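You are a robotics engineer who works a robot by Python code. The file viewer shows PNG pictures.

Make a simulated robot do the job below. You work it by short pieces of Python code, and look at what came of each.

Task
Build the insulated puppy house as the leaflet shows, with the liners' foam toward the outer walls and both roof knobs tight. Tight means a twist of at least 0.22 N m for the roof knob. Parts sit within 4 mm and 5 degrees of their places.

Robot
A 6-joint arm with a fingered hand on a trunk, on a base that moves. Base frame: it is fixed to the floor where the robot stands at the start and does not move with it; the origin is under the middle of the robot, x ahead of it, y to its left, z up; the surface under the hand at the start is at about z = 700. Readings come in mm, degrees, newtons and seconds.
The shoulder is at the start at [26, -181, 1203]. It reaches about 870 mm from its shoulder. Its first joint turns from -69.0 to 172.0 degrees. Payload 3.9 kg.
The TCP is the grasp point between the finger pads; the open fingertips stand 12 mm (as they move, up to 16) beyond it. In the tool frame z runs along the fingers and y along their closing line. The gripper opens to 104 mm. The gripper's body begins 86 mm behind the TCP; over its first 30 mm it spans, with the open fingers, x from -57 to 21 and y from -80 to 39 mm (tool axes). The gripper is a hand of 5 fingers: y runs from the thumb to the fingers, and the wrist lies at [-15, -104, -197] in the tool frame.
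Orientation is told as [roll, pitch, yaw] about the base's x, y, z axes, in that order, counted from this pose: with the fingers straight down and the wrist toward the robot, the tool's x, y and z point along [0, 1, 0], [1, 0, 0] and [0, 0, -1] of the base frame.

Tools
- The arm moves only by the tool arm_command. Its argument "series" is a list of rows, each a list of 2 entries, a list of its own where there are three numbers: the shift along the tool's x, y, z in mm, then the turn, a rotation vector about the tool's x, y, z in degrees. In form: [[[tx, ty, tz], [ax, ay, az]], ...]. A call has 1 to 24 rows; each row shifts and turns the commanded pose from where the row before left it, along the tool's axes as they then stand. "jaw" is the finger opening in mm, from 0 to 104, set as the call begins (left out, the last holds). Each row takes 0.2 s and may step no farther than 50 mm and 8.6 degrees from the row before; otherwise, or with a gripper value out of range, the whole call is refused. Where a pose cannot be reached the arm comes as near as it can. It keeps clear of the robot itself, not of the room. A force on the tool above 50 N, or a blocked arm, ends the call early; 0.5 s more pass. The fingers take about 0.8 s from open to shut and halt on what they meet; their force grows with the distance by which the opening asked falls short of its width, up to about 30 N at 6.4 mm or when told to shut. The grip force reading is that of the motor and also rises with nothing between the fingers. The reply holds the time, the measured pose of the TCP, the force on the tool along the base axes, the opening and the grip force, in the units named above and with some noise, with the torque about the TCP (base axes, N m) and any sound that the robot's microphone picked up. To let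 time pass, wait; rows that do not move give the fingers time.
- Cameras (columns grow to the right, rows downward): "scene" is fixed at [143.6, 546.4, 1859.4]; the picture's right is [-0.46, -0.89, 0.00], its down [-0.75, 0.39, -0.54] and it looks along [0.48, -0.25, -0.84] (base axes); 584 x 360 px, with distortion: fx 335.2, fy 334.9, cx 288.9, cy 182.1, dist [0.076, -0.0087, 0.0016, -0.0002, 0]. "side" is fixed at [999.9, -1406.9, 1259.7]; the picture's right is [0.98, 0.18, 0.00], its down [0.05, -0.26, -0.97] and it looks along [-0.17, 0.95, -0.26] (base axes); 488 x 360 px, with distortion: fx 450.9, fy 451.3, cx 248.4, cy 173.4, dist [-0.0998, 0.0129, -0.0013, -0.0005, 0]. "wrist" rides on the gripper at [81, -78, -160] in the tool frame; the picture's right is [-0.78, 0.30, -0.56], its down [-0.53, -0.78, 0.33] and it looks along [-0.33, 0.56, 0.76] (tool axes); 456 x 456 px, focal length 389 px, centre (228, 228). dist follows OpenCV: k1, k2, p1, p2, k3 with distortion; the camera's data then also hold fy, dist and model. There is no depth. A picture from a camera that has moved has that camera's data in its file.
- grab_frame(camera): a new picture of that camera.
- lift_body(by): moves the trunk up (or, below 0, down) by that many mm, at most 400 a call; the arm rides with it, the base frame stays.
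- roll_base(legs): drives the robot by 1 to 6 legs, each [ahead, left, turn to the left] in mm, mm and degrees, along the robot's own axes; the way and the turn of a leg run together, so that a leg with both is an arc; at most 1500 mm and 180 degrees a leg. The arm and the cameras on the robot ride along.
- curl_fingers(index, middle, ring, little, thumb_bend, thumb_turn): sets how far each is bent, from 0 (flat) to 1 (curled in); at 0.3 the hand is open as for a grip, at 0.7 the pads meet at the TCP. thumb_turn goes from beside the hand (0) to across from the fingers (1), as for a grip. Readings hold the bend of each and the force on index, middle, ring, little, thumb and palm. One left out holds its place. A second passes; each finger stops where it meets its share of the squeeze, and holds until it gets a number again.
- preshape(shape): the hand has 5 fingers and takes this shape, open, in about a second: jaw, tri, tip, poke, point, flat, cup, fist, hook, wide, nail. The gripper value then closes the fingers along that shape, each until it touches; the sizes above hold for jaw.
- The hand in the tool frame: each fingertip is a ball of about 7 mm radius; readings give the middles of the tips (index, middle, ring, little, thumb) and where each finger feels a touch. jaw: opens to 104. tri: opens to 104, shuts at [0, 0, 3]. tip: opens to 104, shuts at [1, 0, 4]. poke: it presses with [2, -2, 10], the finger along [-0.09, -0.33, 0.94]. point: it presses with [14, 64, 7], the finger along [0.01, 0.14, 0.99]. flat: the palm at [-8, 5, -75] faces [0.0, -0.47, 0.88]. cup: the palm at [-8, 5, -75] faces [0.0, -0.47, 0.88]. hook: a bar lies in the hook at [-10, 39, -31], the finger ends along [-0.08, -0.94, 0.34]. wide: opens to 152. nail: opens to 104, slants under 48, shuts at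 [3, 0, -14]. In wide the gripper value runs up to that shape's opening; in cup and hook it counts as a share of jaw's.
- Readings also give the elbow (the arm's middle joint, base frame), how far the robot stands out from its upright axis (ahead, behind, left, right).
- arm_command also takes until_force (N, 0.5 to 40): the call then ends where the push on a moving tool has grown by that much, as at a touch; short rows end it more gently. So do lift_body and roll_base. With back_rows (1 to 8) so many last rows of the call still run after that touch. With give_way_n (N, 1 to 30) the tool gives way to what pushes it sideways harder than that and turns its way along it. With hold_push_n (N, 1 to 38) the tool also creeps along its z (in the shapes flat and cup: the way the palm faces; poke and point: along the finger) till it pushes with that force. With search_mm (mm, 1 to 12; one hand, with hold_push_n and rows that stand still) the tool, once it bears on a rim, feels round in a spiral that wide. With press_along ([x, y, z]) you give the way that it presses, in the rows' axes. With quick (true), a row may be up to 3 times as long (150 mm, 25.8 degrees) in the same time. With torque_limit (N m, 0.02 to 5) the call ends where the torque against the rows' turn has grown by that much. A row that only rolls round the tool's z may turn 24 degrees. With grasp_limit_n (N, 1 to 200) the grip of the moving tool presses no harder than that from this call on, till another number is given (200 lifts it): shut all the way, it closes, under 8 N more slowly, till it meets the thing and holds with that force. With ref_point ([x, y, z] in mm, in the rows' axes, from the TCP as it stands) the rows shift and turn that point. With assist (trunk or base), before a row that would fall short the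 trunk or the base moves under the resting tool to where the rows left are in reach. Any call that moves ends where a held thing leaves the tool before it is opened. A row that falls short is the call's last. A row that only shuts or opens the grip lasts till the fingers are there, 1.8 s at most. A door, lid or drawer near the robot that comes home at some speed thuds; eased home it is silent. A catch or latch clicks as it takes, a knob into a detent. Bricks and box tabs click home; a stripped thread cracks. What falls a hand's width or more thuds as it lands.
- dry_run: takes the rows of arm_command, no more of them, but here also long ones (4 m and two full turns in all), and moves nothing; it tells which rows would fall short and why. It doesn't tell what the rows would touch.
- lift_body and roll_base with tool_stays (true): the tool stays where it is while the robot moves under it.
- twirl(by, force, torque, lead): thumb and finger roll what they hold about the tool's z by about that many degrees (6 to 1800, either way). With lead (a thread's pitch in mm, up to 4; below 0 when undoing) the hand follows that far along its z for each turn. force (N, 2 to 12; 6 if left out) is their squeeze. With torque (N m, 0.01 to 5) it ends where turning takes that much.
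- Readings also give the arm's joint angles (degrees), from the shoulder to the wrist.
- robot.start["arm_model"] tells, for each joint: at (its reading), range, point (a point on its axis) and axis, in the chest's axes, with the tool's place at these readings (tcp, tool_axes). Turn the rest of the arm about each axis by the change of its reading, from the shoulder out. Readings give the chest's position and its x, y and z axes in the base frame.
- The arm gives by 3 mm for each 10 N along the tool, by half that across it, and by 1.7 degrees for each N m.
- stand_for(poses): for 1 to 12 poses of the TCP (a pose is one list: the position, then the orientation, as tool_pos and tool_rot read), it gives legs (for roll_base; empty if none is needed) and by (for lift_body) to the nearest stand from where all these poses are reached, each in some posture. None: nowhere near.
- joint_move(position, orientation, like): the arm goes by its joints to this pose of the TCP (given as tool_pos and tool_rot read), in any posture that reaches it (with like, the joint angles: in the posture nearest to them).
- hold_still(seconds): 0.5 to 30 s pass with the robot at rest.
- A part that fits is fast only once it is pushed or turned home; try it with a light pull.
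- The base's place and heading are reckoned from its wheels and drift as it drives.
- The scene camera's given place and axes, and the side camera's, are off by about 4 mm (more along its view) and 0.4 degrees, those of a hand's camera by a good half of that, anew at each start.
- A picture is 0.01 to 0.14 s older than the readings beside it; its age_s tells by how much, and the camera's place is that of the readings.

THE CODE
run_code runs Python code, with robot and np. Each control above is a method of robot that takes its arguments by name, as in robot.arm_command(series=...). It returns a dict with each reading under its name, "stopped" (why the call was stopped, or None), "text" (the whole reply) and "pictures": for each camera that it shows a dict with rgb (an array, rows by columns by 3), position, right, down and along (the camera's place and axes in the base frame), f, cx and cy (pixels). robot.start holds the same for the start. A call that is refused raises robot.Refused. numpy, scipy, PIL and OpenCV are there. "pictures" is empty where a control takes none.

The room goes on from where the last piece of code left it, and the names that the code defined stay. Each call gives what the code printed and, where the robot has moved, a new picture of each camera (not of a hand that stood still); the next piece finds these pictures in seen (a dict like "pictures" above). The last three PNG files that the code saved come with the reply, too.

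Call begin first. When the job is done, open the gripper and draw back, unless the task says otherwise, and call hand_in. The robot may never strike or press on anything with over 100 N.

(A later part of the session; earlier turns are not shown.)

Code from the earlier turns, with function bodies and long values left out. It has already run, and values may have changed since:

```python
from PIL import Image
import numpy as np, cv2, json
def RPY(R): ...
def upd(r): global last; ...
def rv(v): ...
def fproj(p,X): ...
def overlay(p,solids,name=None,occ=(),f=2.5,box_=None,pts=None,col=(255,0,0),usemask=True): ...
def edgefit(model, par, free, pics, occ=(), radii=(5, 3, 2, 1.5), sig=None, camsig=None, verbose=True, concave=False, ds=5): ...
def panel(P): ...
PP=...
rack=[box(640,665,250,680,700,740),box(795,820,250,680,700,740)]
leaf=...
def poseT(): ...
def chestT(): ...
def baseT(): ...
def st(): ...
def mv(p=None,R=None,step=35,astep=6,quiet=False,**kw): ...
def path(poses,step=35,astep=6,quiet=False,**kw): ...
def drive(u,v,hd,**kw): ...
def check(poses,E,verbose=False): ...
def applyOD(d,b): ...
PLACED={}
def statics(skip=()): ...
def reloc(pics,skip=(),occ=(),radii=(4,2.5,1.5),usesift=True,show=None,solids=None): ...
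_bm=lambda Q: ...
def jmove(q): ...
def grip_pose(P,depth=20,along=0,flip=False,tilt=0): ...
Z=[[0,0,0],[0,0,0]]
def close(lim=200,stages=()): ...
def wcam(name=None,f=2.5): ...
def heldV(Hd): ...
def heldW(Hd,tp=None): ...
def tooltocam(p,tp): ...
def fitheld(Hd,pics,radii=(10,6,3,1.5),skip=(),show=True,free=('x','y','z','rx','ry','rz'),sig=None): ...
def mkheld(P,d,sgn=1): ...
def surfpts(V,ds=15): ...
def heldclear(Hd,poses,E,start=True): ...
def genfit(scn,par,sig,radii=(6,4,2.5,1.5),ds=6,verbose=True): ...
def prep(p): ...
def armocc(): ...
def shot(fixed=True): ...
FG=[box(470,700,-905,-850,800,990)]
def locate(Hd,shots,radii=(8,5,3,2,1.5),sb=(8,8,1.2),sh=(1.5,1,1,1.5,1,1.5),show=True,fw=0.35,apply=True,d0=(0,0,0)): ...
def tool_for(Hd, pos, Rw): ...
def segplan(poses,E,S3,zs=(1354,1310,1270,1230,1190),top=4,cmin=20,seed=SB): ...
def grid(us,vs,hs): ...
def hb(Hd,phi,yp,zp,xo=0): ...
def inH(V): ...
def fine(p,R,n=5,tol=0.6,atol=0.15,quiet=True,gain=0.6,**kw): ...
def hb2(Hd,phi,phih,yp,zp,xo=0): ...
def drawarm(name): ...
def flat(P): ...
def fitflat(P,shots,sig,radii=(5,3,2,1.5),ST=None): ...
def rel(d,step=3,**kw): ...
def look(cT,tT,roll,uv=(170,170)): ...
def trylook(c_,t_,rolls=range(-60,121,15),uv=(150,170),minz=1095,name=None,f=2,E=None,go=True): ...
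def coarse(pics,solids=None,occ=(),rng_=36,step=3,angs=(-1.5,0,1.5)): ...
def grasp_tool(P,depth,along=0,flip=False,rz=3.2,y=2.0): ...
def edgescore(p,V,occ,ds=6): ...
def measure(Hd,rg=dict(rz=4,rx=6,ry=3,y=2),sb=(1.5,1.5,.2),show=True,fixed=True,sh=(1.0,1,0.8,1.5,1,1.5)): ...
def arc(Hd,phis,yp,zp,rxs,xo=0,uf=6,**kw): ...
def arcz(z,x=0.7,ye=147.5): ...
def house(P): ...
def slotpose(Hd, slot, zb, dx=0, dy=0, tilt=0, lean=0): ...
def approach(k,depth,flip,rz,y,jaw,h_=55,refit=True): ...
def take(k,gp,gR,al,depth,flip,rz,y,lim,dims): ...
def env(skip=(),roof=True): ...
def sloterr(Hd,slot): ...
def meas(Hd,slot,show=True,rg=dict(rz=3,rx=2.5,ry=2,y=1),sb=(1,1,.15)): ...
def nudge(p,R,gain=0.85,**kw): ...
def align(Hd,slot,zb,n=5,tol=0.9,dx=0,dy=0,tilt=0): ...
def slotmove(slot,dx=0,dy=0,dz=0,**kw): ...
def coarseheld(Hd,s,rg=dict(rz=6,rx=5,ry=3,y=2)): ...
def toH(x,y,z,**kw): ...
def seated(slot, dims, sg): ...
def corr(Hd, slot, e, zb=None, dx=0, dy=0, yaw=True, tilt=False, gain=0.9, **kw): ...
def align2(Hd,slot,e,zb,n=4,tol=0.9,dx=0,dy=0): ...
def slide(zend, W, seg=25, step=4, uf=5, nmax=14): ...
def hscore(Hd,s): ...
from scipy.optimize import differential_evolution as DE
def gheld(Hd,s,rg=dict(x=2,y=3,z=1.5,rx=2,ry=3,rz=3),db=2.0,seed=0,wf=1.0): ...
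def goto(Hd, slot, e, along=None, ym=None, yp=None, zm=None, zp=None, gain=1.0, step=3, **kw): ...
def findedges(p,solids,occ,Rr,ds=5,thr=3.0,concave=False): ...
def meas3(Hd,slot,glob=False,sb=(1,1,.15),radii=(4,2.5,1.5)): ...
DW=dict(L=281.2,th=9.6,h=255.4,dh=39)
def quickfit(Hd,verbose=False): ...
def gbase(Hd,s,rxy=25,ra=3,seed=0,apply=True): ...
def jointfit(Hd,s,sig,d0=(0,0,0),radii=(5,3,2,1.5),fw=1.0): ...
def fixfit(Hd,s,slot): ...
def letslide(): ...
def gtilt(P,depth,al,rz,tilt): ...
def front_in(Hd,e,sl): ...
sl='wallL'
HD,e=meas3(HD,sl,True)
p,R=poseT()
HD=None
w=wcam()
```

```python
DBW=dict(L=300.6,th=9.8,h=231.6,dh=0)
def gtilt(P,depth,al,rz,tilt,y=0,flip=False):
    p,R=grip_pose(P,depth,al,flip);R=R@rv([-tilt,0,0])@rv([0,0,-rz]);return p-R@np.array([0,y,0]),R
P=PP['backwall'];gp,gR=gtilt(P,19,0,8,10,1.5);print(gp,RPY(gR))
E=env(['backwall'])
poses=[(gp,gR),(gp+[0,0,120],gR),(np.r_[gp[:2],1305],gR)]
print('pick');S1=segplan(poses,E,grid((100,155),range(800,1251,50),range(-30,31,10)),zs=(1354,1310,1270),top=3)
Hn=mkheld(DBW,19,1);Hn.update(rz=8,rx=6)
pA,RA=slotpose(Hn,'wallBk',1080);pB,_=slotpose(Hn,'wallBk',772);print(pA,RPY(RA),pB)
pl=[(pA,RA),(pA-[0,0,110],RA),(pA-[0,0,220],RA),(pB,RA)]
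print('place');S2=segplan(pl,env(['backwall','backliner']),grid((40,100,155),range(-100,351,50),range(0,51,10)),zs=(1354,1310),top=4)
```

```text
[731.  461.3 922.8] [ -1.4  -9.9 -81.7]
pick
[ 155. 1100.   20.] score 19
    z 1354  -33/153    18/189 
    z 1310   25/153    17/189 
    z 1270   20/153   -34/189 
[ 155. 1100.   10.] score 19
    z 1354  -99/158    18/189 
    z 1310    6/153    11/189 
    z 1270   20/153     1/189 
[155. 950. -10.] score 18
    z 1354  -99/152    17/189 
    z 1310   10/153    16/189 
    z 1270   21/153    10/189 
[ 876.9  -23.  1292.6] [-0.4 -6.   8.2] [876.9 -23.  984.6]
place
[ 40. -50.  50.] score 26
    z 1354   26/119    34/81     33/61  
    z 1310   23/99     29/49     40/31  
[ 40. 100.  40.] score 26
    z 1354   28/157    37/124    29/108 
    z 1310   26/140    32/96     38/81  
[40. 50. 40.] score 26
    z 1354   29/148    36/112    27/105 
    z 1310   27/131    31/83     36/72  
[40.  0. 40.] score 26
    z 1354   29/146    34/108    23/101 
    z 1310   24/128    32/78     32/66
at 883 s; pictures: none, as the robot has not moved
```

```python
drive(150,1060,12)
upd(robot.lift_body(by=-(chestT()[0][2]-1295)))
ps_=[(gp+[0,60,200],gR)]
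if check(ps_+[(gp+[0,0,60],gR),(gp,gR)],E): path(ps_)
upd(robot.hold_still(seconds=0.6));w=wcam();o=coarse([w],rng_=30,step=3,angs=(-2,-1,0,1,2));reloc(o,show='c.png',usesift=False)
def approach2(k,args,jaw,h_=50):
    P=PP[k];gp,gR=gtilt(P,*args);E=env([k]);ps_=[(gp+[0,0,h_+40],gR),(gp+[0,0,h_],gR),(gp,gR)]
    if not check(ps_,E): return None
    if not path(ps_[:2],jaw=jaw,quiet=True): return None
    upd(robot.hold_still(seconds=0.6));w=wcam()
    P,_=edgefit(panel,P,['cx','cy','yaw','lean','z0'],[w],occ=statics([k])+rack+leaf,radii=(6,3,1.5),sig=dict(cx=2,cy=2,yaw=.5,lean=.2,z0=1));PP[k]=P
    overlay(w,statics(),'b.png',occ=rack+leaf,f=2);return gtilt(P,*args)
g_=approach2('backwall',(19,0,8,10,1.5),44);print(g_[0])
```

```text
T pos [ 786.4  665.7 1196.4] rot [ -2.   -7.5 -67.7] F [-0.3  0.2  0.3] M [0.03, -0.02, -0.04] open 45.3 grip 0.1 ff [0.0, 0.0, 0.1, 0.0, 0.1, 0.1] q [  54   20    0   69  -30 -104   52] stop None
base [ 148.5 1053.6   12.2]
check: margin 10 err 0.0 clear 153 ('door', 14) qend [ 37.  36.   0.  43. -18. -73.  76.]
T pos [ 729.4  520.2 1117.8] rot [ -1.3  -9.8 -81.8] F [-0.5 -0.4  0.5] M [0.01, 0.03, -0.02] open 45.3 grip 0.0 ff [0.1, 0.0, 0.1, 0.0, 0.0, 0.0] q [  46   38    0   69  -18 -103   62] stop None
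coarse [(1299, [9.0, 3.0, 0.0]), (1268, [12.0, 3.0, 0.0])] median 587
x=-2.36(0.9) y=-1.92(1.0) a=0.22(0.1)
  n/med: [(907, 0.33)]
base [ 155.1 1054.8   12.3]
check: margin 12 err 0.0 clear 153 ('door', 14) qend [ 35.  37.   0.  46. -16. -74.  77.]
cx=731.99(1.2) cy=458.68(0.3) yaw=0.06(0.0) lean=-0.17(0.1) z0=709.05(0.7)
  n/med: [(99, 0.11)]
[731.8 460.8 921.6]
at 892 s; pictures: scene, wrist, side, c.png, b.png
```

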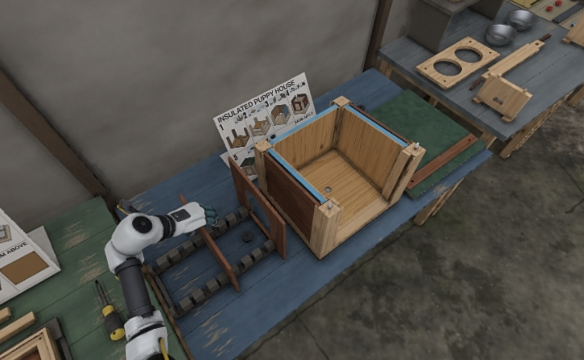

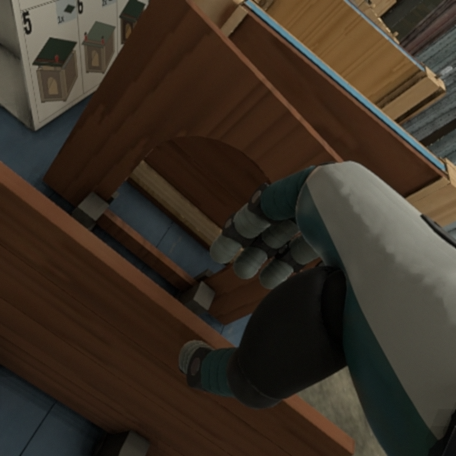

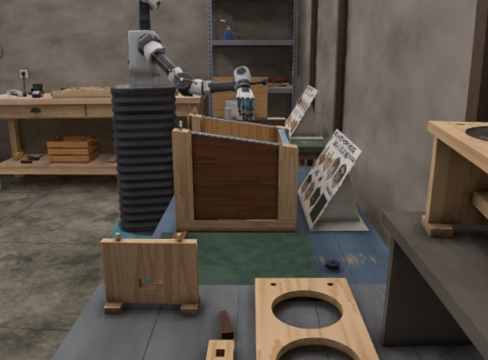

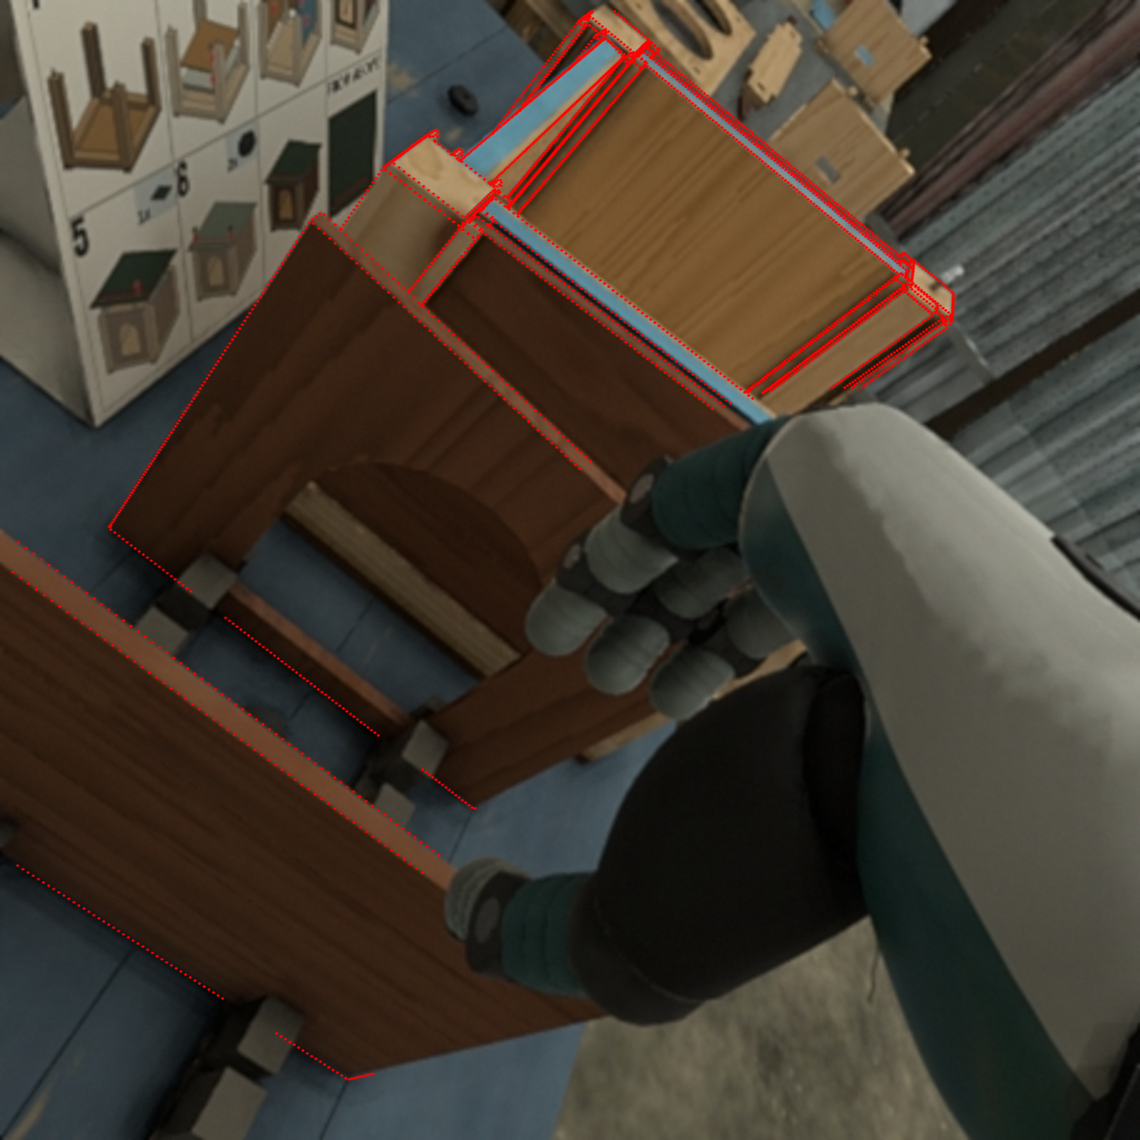

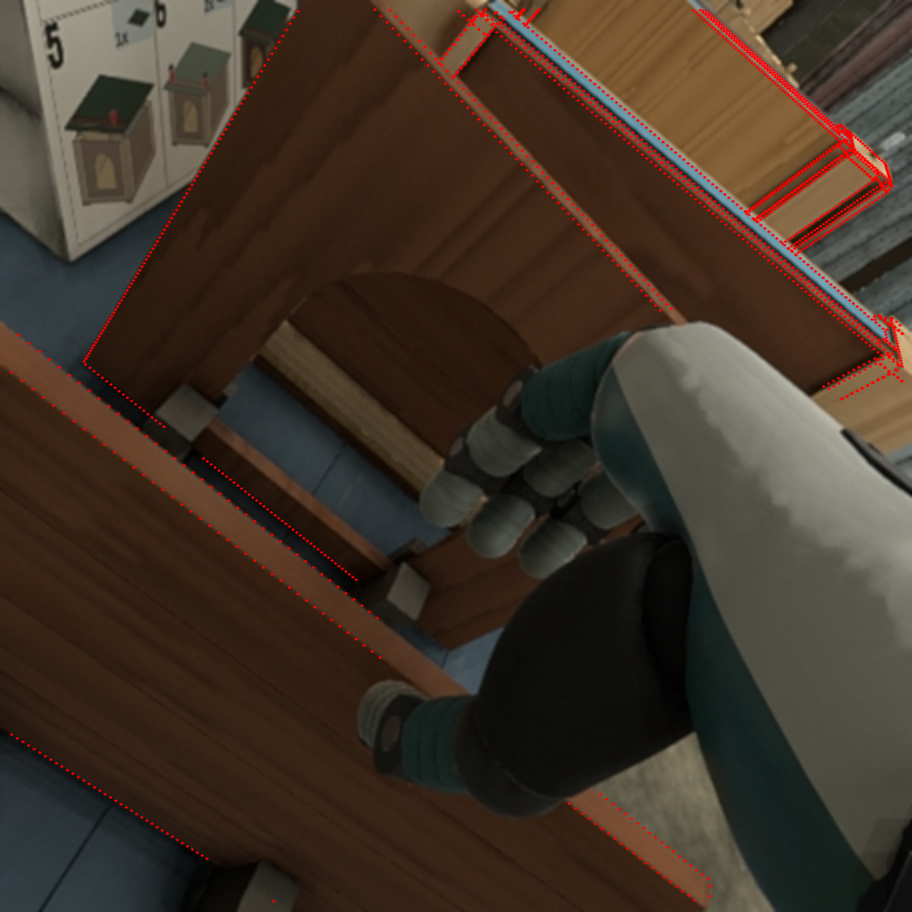

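```python
HD=take('backwall',*g_,0,19,False,8,1.5,20,DBW)
F=rel([0,0,45],step=5,until_force=6);upd(robot.hold_still(seconds=1))
HD['rx']=8;s=shot();HD=gheld(HD,s,db=3,rg=dict(x=3,y=3,z=3,rx=4,ry=3,rz=9))
HD,_=meas3(HD,None,sb=(1.5,1.5,.2));print(heldW(HD)[:4])
```

```text
T pos [732.2 461.7 923.1] rot [ -1.3  -9.8 -81.7] F [-0.6 -0.1 -0.4] M [0.0, 0.01, -0.03] open 44.2 grip 0.1 ff [0.1, 0.1, 0.0, 0.0, 0.0, 0.0] q [ 35  37   0  46 -16 -74  77] stop None
   | mean force: [0.97, -0.07, 0.09]
T pos [732.1 462.1 922.8] rot [ -1.1  -9.9 -81.6] F [-0.3  0.6  0.2] M [0.0, 0.01, 0.06] open 9.4 grip 20.2 ff [8.5, 4.6, 2.4, 0.0, 15.7, 0.1] q [ 35  37   0  46 -16 -74  77] stop None
   | mean force: [-0.62, 0.02, 0.22]
   | touch: [[5.9, 8.4, 3.2], [-10.8, 5.3, 3.3], [-25.2, 3.8, 0.6], -, [0.1, -2.6, 1.9]]
[[6.3, 11.9, 3.8], [-11.1, 10.0, 4.3], [-27.5, 9.5, -0.1], [-42.9, 9.8, -12.6], [1.7, -8.1, 0.2]]
H [ 34.1 484.2 934.9] rot [ -1.7 -10.1 -82. ] F [-0.2 -0.2 -3.2] M [0.05, 0.01, 0.08] op 9.3 ff [8.4, 4.4, 2.6, 0.0, 15.3, 0.0] 
H [ 36.8 483.9 978.4] rot [ -1.7 -10.1 -82.1] F [-0.3  0.1 -3.5] M [-0.02, 0.01, 0.01] op 9.4 ff [9.2, 3.8, 2.1, 0.0, 15.1, 0.0] 
global 473 {'x': 3.0, 'y': 3.91, 'z': 2.53, 'rx': 7.4, 'ry': -0.62, 'rz': 10.85} [-1.7  1.9]
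bx=-2.53(0.7) by=-0.20(0.6) ba=0.15(0.1) x=2.94(0.8) y=3.62(0.3) z=2.32(0.4) rx=7.33(0.1) ry=-0.93(0.2) rz=11.17(0.1)
  n/med: [(697, 0.23), (179, 0.21), (87, 0.4)]
base [ 152.6 1054.6   12.5]
[[579.6 460.9 767.7]
 [879.6 443.1 760.8]
 [879.1 433.3 761.3]
 [579.1 451.2 768.2]]
at 906 s; pictures: scene, wrist, side, a.png
```

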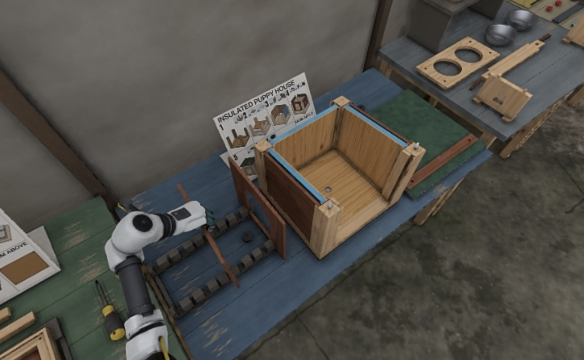

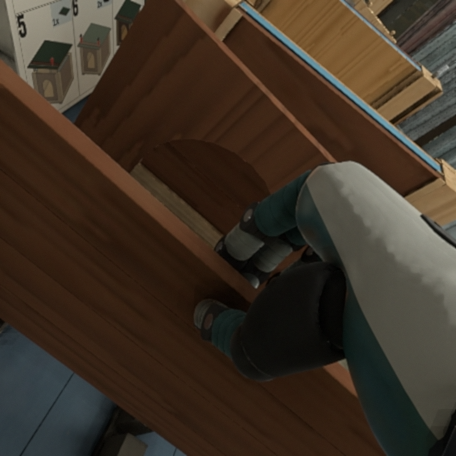

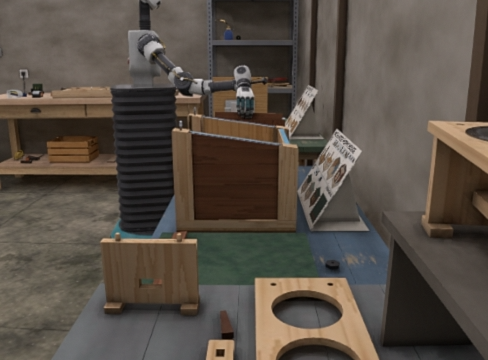

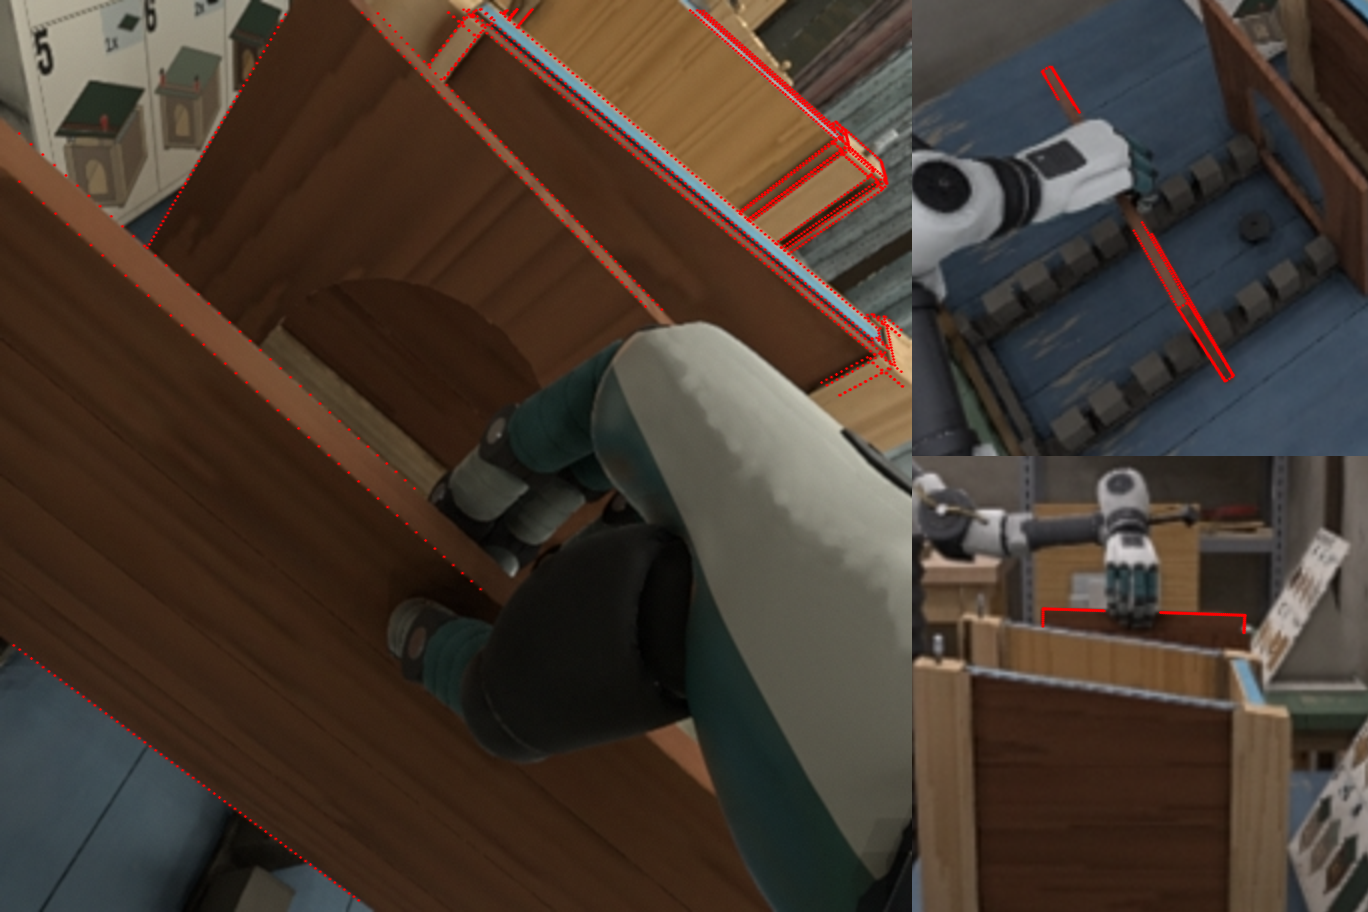

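```python
E=env();p,R=poseT();R=R@rv([3,0,0])
mv(p+[0,0,100],R,step=15,until_force=6,quiet=True)
upd(robot.lift_body(by=1350-chestT()[0][2]));p,_=poseT()
tg=[(np.r_[p[:2],1315],R)]
if check(tg,E): path(tg,step=20)
print(heldW(HD)[:,2].min())
if heldW(HD)[:,2].min()>1088:
    drive(45,30,38)
    pA,RA=slotpose(HD,'wallBk',1090);ps_=[(pA,RA)]
    if check(ps_,E) and heldclear(HD,ps_,E)>15: path(ps_,step=15,astep=2)
    upd(robot.hold_still(seconds=1.5));HD=quickfit(HD)
    s=shot();gbase(HD,s,rxy=35,ra=4)
    HD,e=meas3(HD,'wallBk',True,sb=(3,3,.5))
```

```text
check: margin 15 err 0.0 clear 245 ('door', 14) qend [ 76.  40.   0.  46. -28. -99.  45.]
T pos [ 727.5  461.2 1317.2] rot [ -1.3  -7.3 -81.8] F [-0.6  0.1 -3.5] M [0.02, -0.03, 0.03] open 9.4 grip 19.6 ff [9.0, 3.4, 2.4, 0.0, 14.7, 0.1] q [  74   41    0   49  -27 -100   45] stop None
   | touch: [[6.3, 7.6, 3.2], [-10.4, 5.4, 2.1], [-26.1, 2.2, -1.4], -, [-0.6, -4.1, 1.9]]
1098.863225864257
T pos [ 832.6 -242.4 1316.5] rot [ -1.3  -7.2 -56.5] F [-0.5 -0.3 -3.2] M [0.04, 0.03, -0.04] open 8.7 grip 19.8 ff [8.6, 3.6, 2.4, 0.0, 14.7, 0.0] q [  74   41    0   50  -27 -100   45] stop None
   | touch: [[7.0, 6.5, 3.6], [-11.0, 4.5, 3.7], [-26.1, 3.5, -1.6], -, [0.2, -3.9, 2.6]]
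base [61.5 54.6 37.5]
check: margin 15 err 0.0 clear 183 ('stud-1', 2) qend [ 72.  32.   0.  60.  10. -91.   3.]
held clear [('PlinA', 72), ('Pwall1', 73), ('PlinB', 78), ('Pwall2', 85)]
T pos [ 875.2  -26.5 1304.4] rot [ 0.1 -7.2 11. ] F [ 0.5  0.3 -3.5] M [0.01, -0.01, 0.01] open 8.9 grip 19.9 ff [8.8, 3.9, 1.7, 0.0, 14.4, 0.0] q [ 72  33   0  61  10 -91   4] stop None
   | touch: [[7.1, 7.0, 2.7], [-11.5, 5.1, 2.5], [-26.2, 1.2, -1.0], -, [-0.2, -4.1, 2.1]]
gbase [-0.3  7.6  1.1] [155. 214. 142.] was [144. 161. 129.]
base [59.7 45.9 38.6]
global 557 {'x': 1.25, 'y': 2.05, 'z': 1.69, 'rx': 5.92, 'ry': -1.18, 'rz': 9.25} [1.1 0.6]
bx=-0.36(0.5) by=-1.52(1.8) ba=0.11(0.1) x=1.03(0.8) y=2.37(0.3) z=1.81(0.5) rx=6.13(0.1) ry=-0.79(0.2) rz=8.77(0.1)
  n/med: [(115, 0.2), (193, 0.34), (176, 0.23)]
base [59.4 44.4 38.7]
  slot: along=6.1 ym=12.0 yp=-4.6 zm=1090.5 zp=1090.1 topy=-0.2
at 934 s; pictures: scene, wrist, side, a.png
```

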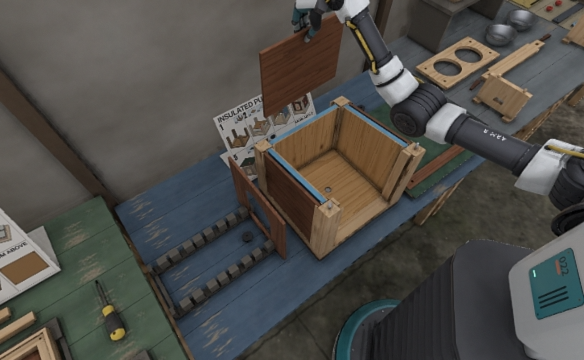

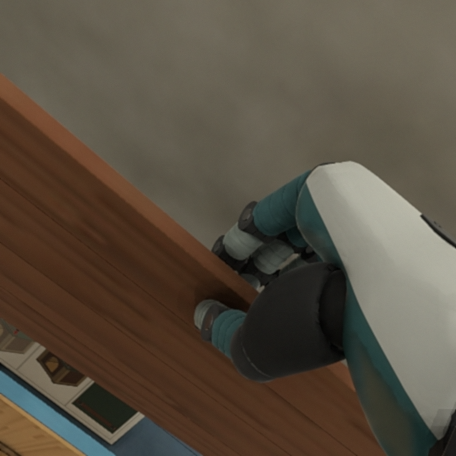

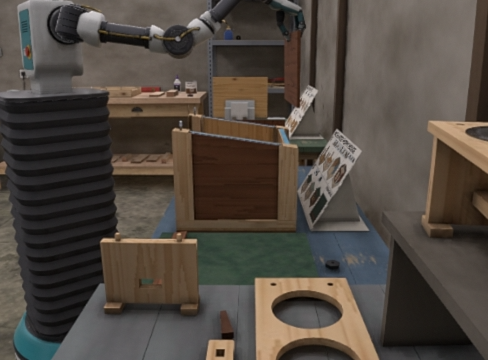

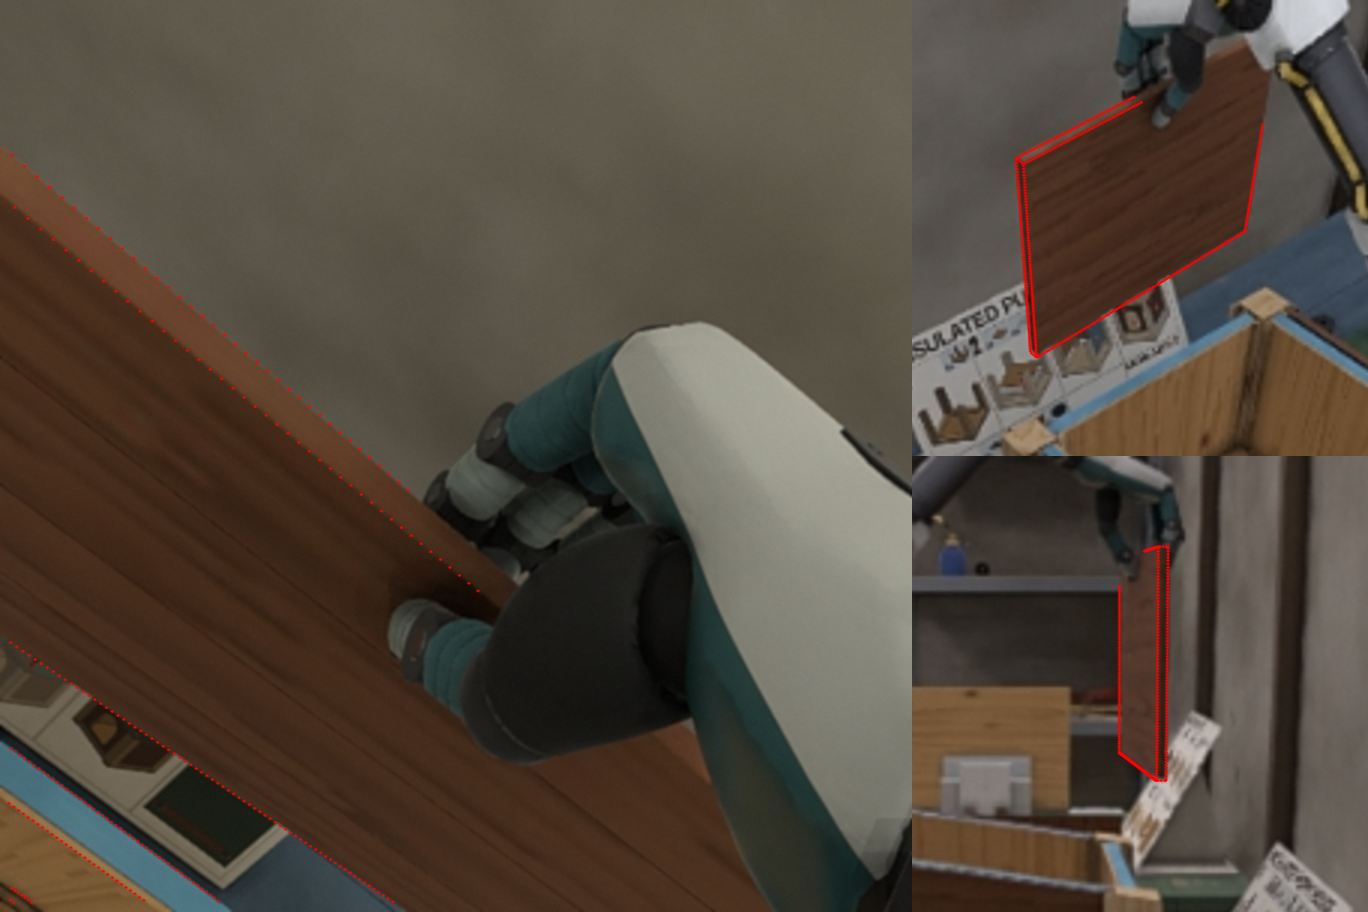

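```python
def first_corner(Hd,e,sl,mouth,via=True):
    if via:
        goto(Hd,sl,e,along=3,ym=0,yp=0,zm=mouth+30,zp=mouth+42,step=6,until_force=4);Hd,e=meas3(Hd,sl,True)
    goto(Hd,sl,e,along=3,ym=0,yp=0,zm=mouth+7,zp=mouth+20,gain=.9,step=4,until_force=4);Hd,e=meas3(Hd,sl)
    for i in range(3):
        if abs(e['ym'])<1.1 and 0.5<e['along']<5.5: break
        goto(Hd,sl,e,along=3,ym=0,yp=0,gain=0.7,until_force=4);Hd,e=meas3(Hd,sl)
    goto(Hd,sl,e,along=2,ym=0,yp=0,zm=mouth-7,zp=mouth+7,gain=.7,step=2,until_force=2.5)
    return meas3(Hd,sl,True)
HD,e=first_corner(HD,e,'wallBk',978.6)
```

```text
global 580 {'x': -0.0, 'y': 4.3, 'z': 1.13, 'rx': 4.93, 'ry': -2.06, 'rz': 9.64} [-1.2 -0.2]
bx=-0.87(0.4) by=0.20(0.8) ba=0.11(0.1) x=-0.26(0.7) y=4.54(0.3) z=1.28(0.5) rx=5.11(0.1) ry=-2.56(0.2) rz=9.81(0.1)
  n/med: [(178, 0.23), (191, 0.32), (189, 0.33)]
base [58.5 44.6 38.9]
  slot: along=-3.1 ym=2.0 yp=7.4 zm=1013.9 zp=1016.8 topy=-3.9
bx=-1.49(0.4) by=0.63(0.9) ba=0.13(0.1) x=-0.60(0.7) y=5.31(0.7) z=1.30(0.5) rx=6.71(0.2) ry=-2.26(0.4) rz=8.92(0.1)
  n/med: [(109, 0.16), (195, 0.73), (187, 0.57)]
base [57.  45.2 39. ]
  slot: along=5.6 ym=0.2 yp=-5.0 zm=984.4 zp=998.1 topy=-6.1
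bx=0.95(0.4) by=0.87(0.9) ba=0.08(0.1) x=-0.60(0.7) y=3.98(0.3) z=2.11(0.5) rx=5.88(0.1) ry=-2.40(0.2) rz=9.11(0.1)
  n/med: [(155, 0.23), (190, 0.53), (188, 0.43)]
base [57.9 46.1 39.1]
  slot: along=5.6 ym=1.6 yp=0.3 zm=984.3 zp=997.5 topy=-5.4
bx=0.96(0.4) by=0.81(0.8) ba=-0.07(0.1) x=-0.55(0.7) y=3.73(0.6) z=2.07(0.5) rx=5.92(0.2) ry=-2.72(0.5) rz=9.29(0.1)
  n/med: [(123, 0.19), (192, 0.63), (190, 0.34)]
base [58.9 46.9 39. ]
  slot: along=1.3 ym=-0.2 yp=2.0 zm=984.3 zp=995.8 topy=-4.6
T pos [ 867.1  -29.5 1197.8] rot [ 4.6 -8.1  9.2] F [-0.4  0.9 -1.8] M [-0.03, -0.03, -0.05] open 9.3 grip 19.8 ff [9.5, 4.8, 1.3, 0.0, 15.7, 0.0] q [ 50  40   0  74  22 -82  16] stop stopped in row 6: the force on the tool changed by as much as was asked; the commanded pose now lies on the row's line, as far along as the tool got
   | touch: [[6.2, 7.9, 2.9], [-9.9, 5.3, 2.1], [-26.1, 3.0, -1.5], -, [0.6, -2.8, 1.4]]
   | stopped in row 6: the force on the tool changed by as much as was asked; the commanded pose now lies on the row's line, as far along as the tool got
global 551 {'x': -0.82, 'y': 5.57, 'z': 2.46, 'rx': 5.09, 'ry': -3.89, 'rz': 10.11} [-1.8 -1.1]
bx=-1.15(0.4) by=0.57(0.8) ba=-0.01(0.1) x=-0.81(0.7) y=5.58(0.3) z=2.86(0.5) rx=5.14(0.1) ry=-2.95(0.2) rz=9.60(0.1)
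  n/med: [(161, 0.2), (191, 0.51), (189, 0.38)]
base [57.8 47.6 39. ]
  slot: along=3.5 ym=3.3 yp=4.3 zm=977.0 zp=990.0 topy=-5.8
at 945 s; pictures: scene, wrist, side, a.png
```

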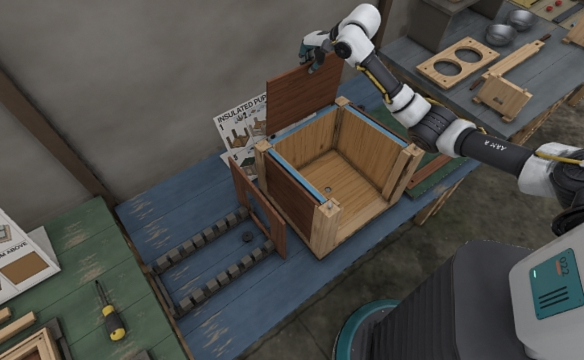

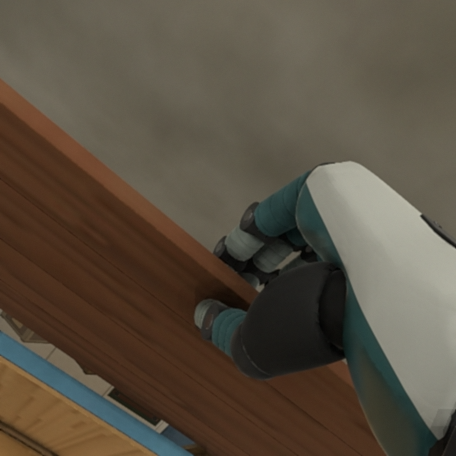

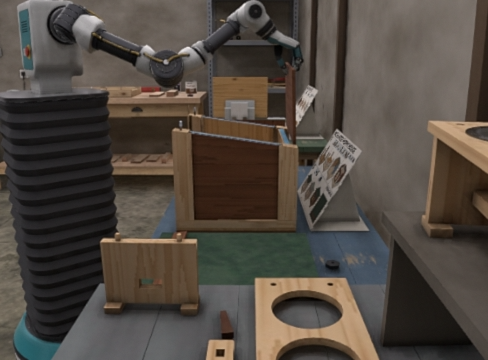

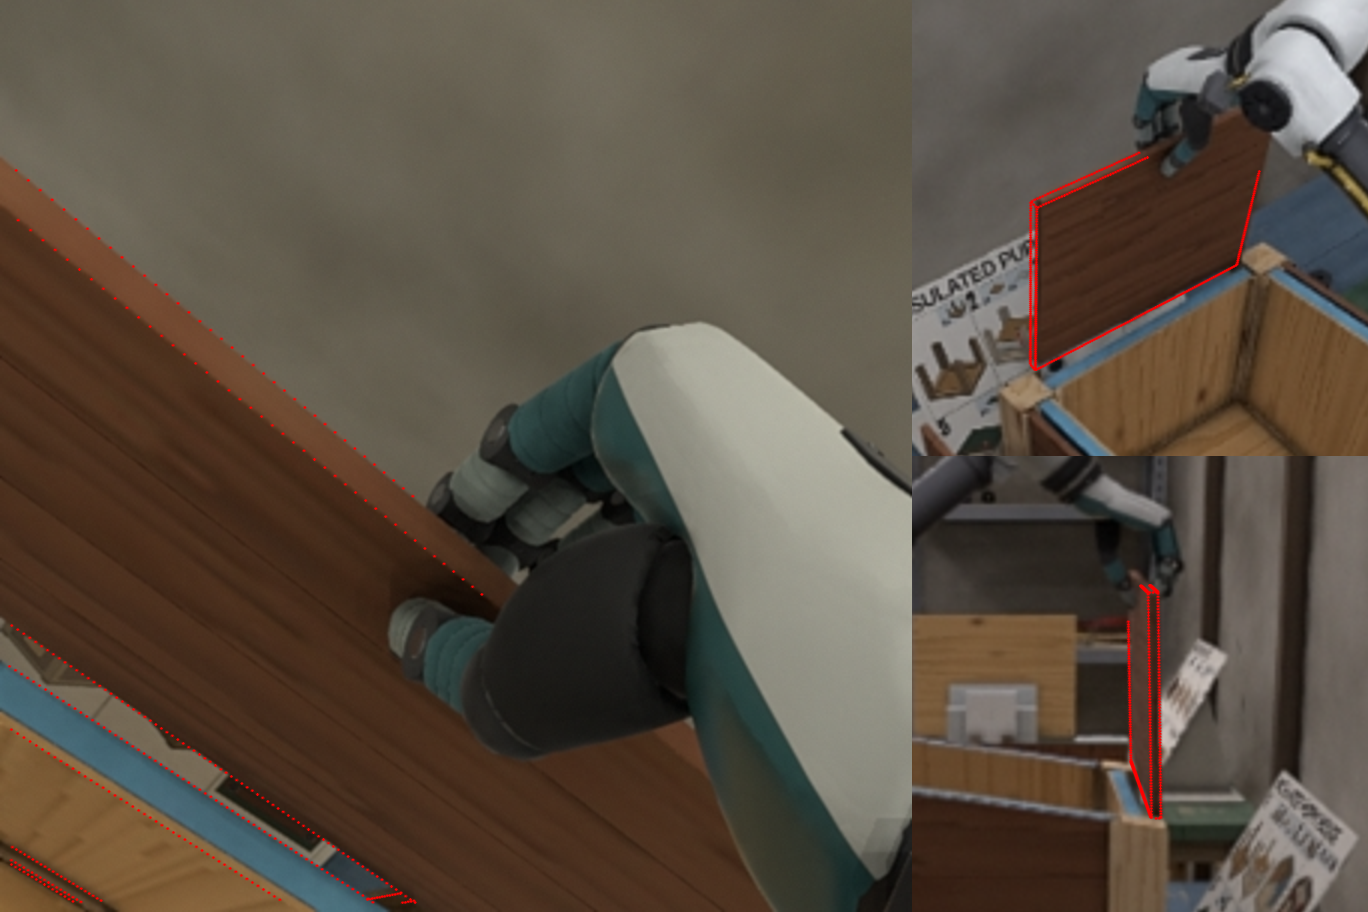

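```python
slotmove('wallBk',dz=8,step=2);upd(robot.hold_still(seconds=1))
s=shot();q,e2=fixfit(HD,s,'wallBk')
HD,e=meas3(HD,'wallBk',True,sb=(3,4,.4))
overlay(s['sd'],statics()+[heldW(HD)],'b.png',f=10,box_=(262,60,312,165))
overlay(s['sc'],statics()+[heldW(HD)],'c.png',f=9,box_=(250,50,365,165));
```

```text
H [ 169.5   -5.8 1203.7] rot [ 4.6 -8.   9.2] F [-0.1 -0.1 -3.6] M [-0.03, -0.01, -0.03] op 9.3 ff [9.3, 4.8, 1.3, 0.0, 15.5, 0.0] 
x=-7.00(0.4) y=3.99(0.3) z=0.57(0.4) rx=6.16(0.1) ry=-1.43(0.2) rz=8.31(0.1)
  n/med: [(186, 0.17), (188, 0.16)]
  slot: along=2.4 ym=2.9 yp=-3.5 zm=981.1 zp=1001.1 topy=-5.3
global 570 {'x': -1.61, 'y': 4.0, 'z': 3.1, 'rx': 6.12, 'ry': -1.87, 'rz': 8.15} [-0.4 -2. ]
bx=1.28(0.5) by=2.28(1.6) ba=-0.12(0.1) x=-1.54(0.7) y=4.13(0.3) z=3.22(0.5) rx=6.20(0.1) ry=-2.03(0.2) rz=8.10(0.1)
  n/med: [(156, 0.18), (193, 0.7), (185, 0.21)]
base [59.  49.7 38.9]
  slot: along=6.3 ym=3.8 yp=-2.8 zm=980.4 zp=997.2 topy=-4.7
at 948 s; pictures: scene, wrist, side, a.png, b.png, c.png
```

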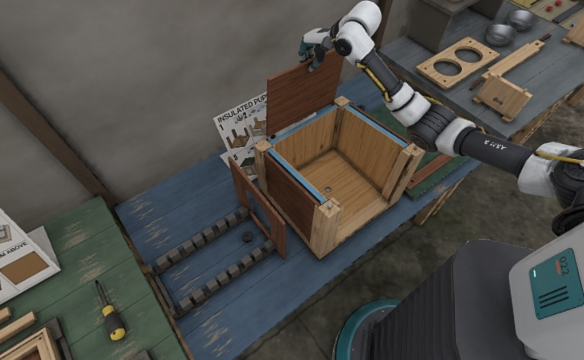

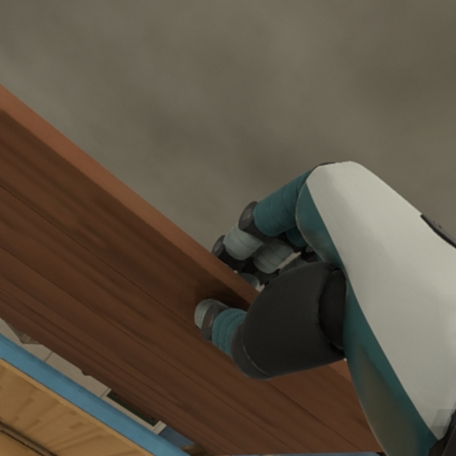

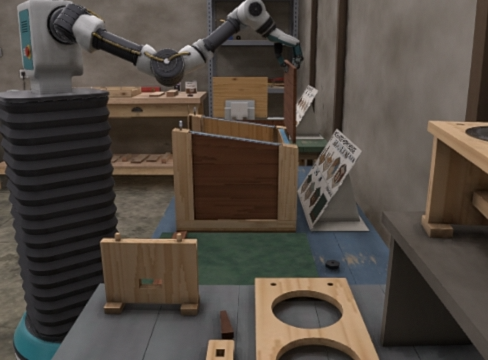

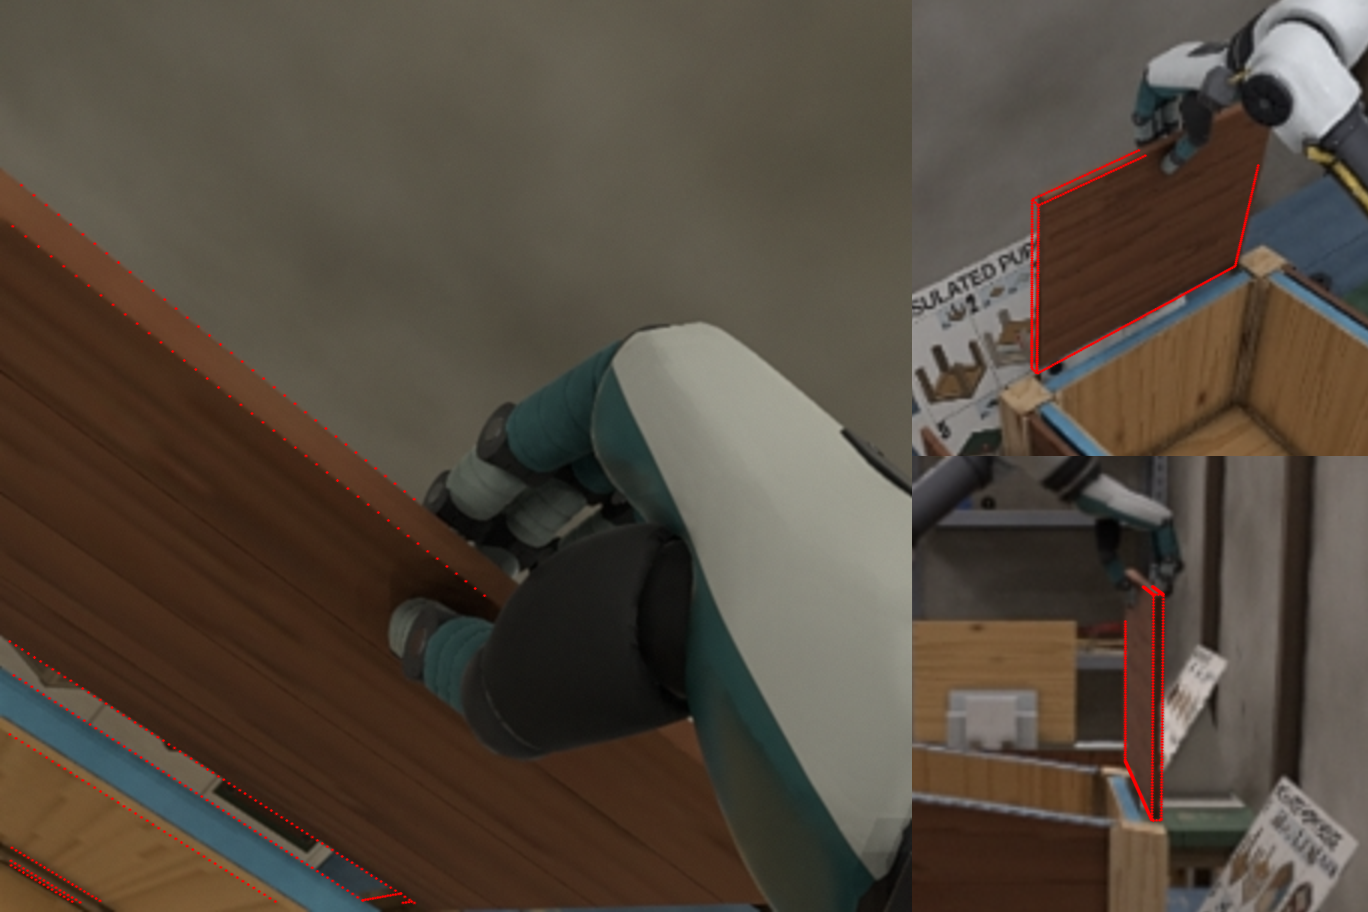

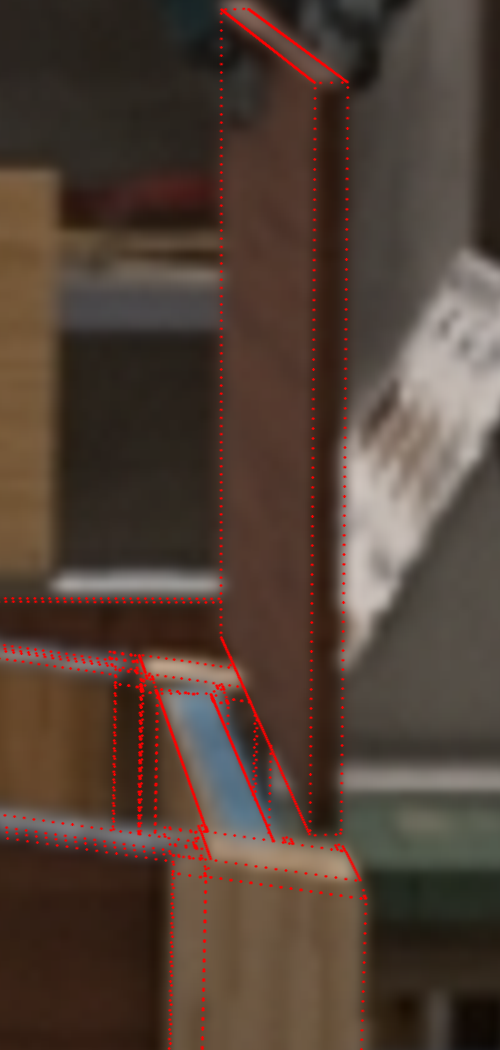

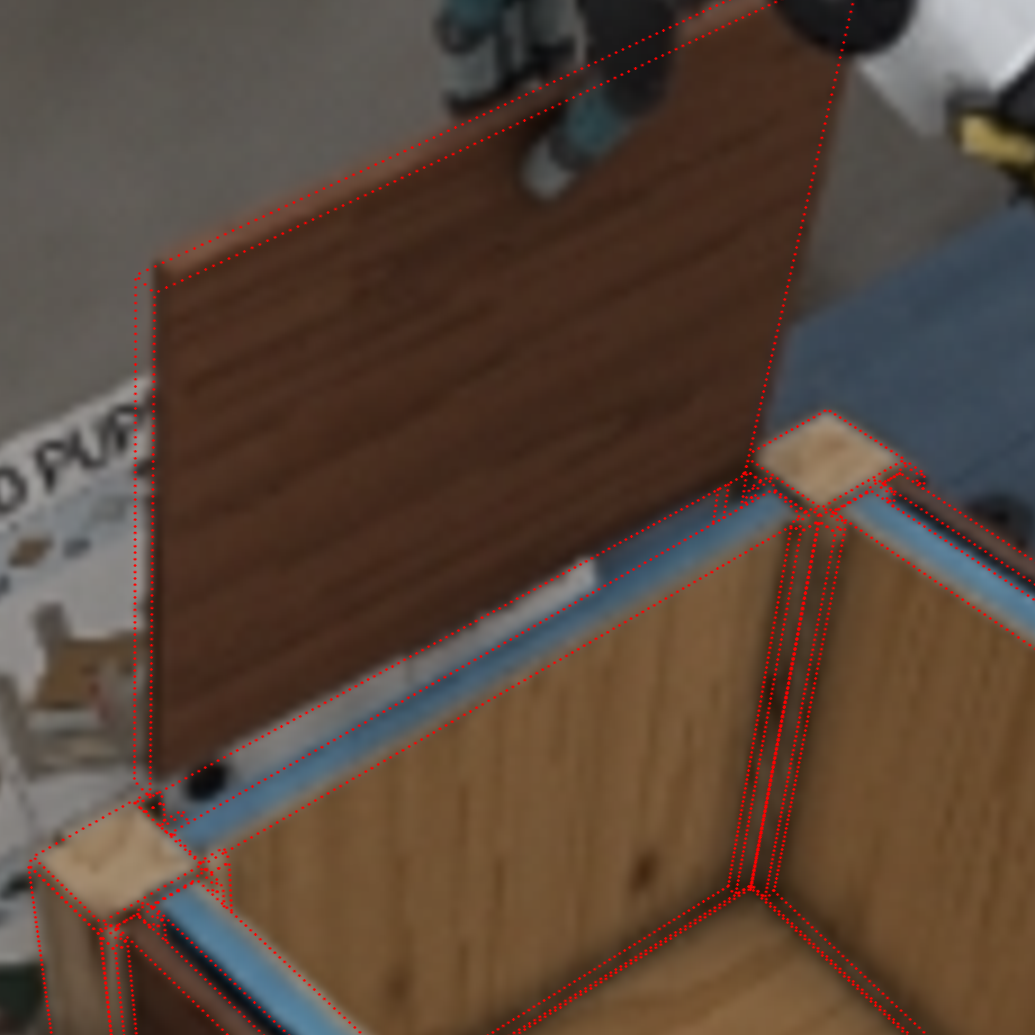

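```python
b=baseT();applyOD([0,42-b[1],0],b);HD['x']=-1.5
def measF(Hd,sl,show=True):
    s=shot();p,R=s['tp'];ST=statics();oc=rack+leaf;W0=heldV(Hd)@R.T+p
    fs=[edgescore(s['sc'],W0,ST+leaf+s['arm']),edgescore(s['sd'],W0,ST+leaf+s['arm']+FG)];rg=dict(x=4,y=3,z=3,rx=1.5,ry=2,rz=2);ks=list(rg)
    r=DE(lambda x:-sum(f(heldV({**Hd,**dict(zip(ks,x))})@R.T+p) for f in fs),[(Hd[k]-rg[k],Hd[k]+rg[k]) for k in ks],seed=0,maxiter=40,popsize=10,polish=False)
    q={**Hd,**dict(zip(ks,r.x))}
    def scn(q):
        hv=[heldV(q)@R.T+p];return [(s['sc'],hv,ST+oc+s['arm'],1),(s['sd'],hv,ST+oc+s['arm']+FG,1)]
    q=genfit(scn,q,dict(x=4,y=4,z=3,rx=2,ry=2,rz=3),(2,1.5,1.5))
    if show:
        cs=[]
        for pc,sv,oc_,_ in scn(q):
            u,v=fproj(pc,sv[0]).mean(0);u=int(np.clip(u,66,pc['rgb'].shape[1]-66));v=int(np.clip(v,66,294));cs.append(overlay(pc,sv,occ=oc_,f=5,box_=(u-66,v-66,u+66,v+66)))
        Image.fromarray(np.hstack(cs)).save('a.png')
    return q,sloterr(q,sl)
sl='wallBk';HD,e=measF(HD,sl)
for i in range(4):
    if abs(e['ym'])<1.0 and 0.5<e['along']<5 and abs(e['yp'])<3: break
    goto(HD,sl,e,along=2.5,ym=0,yp=0,zm=983,zp=998,gain=0.7,until_force=4);upd(robot.hold_still(seconds=0.6));HD,e=measF(HD,sl)
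goto(HD,sl,e,along=2,ym=0,yp=0,zm=971,zp=986,gain=.6,step=2,until_force=2.5)
HD,e=measF(HD,sl)
```

```text
x=0.15(0.4) y=4.01(0.3) z=1.13(0.4) rx=6.18(0.1) ry=-1.38(0.1) rz=8.20(0.1)
  n/med: [(192, 0.14), (186, 0.16)]
  slot: along=2.4 ym=2.9 yp=-3.5 zm=981.0 zp=1001.2 topy=-5.4
x=-0.02(0.5) y=4.60(0.3) z=3.09(0.5) rx=6.16(0.1) ry=-2.01(0.2) rz=9.93(0.1)
  n/med: [(188, 0.17), (190, 0.14)]
  slot: along=-0.3 ym=-3.9 yp=3.7 zm=983.1 zp=997.6 topy=-5.4
x=-0.25(0.4) y=3.08(0.3) z=1.23(0.4) rx=5.72(0.1) ry=-1.77(0.2) rz=10.08(0.1)
  n/med: [(174, 0.13), (190, 0.15)]
  slot: along=2.7 ym=-3.3 yp=0.9 zm=984.2 zp=999.4 topy=-6.9
x=-1.17(0.5) y=3.33(0.3) z=1.84(0.4) rx=5.65(0.1) ry=-2.08(0.2) rz=9.98(0.1)
  n/med: [(185, 0.17), (189, 0.15)]
  slot: along=1.2 ym=-0.8 yp=0.4 zm=984.1 zp=997.5 topy=-5.5
x=0.67(0.4) y=4.40(0.3) z=1.16(0.4) rx=6.21(0.1) ry=-2.09(0.1) rz=9.61(0.1)
  n/med: [(192, 0.14), (177, 0.21)]
  slot: along=1.4 ym=0.2 yp=-3.3 zm=972.1 zp=986.2 topy=-5.2
at 957 s; pictures: scene, wrist, side, a.png
```

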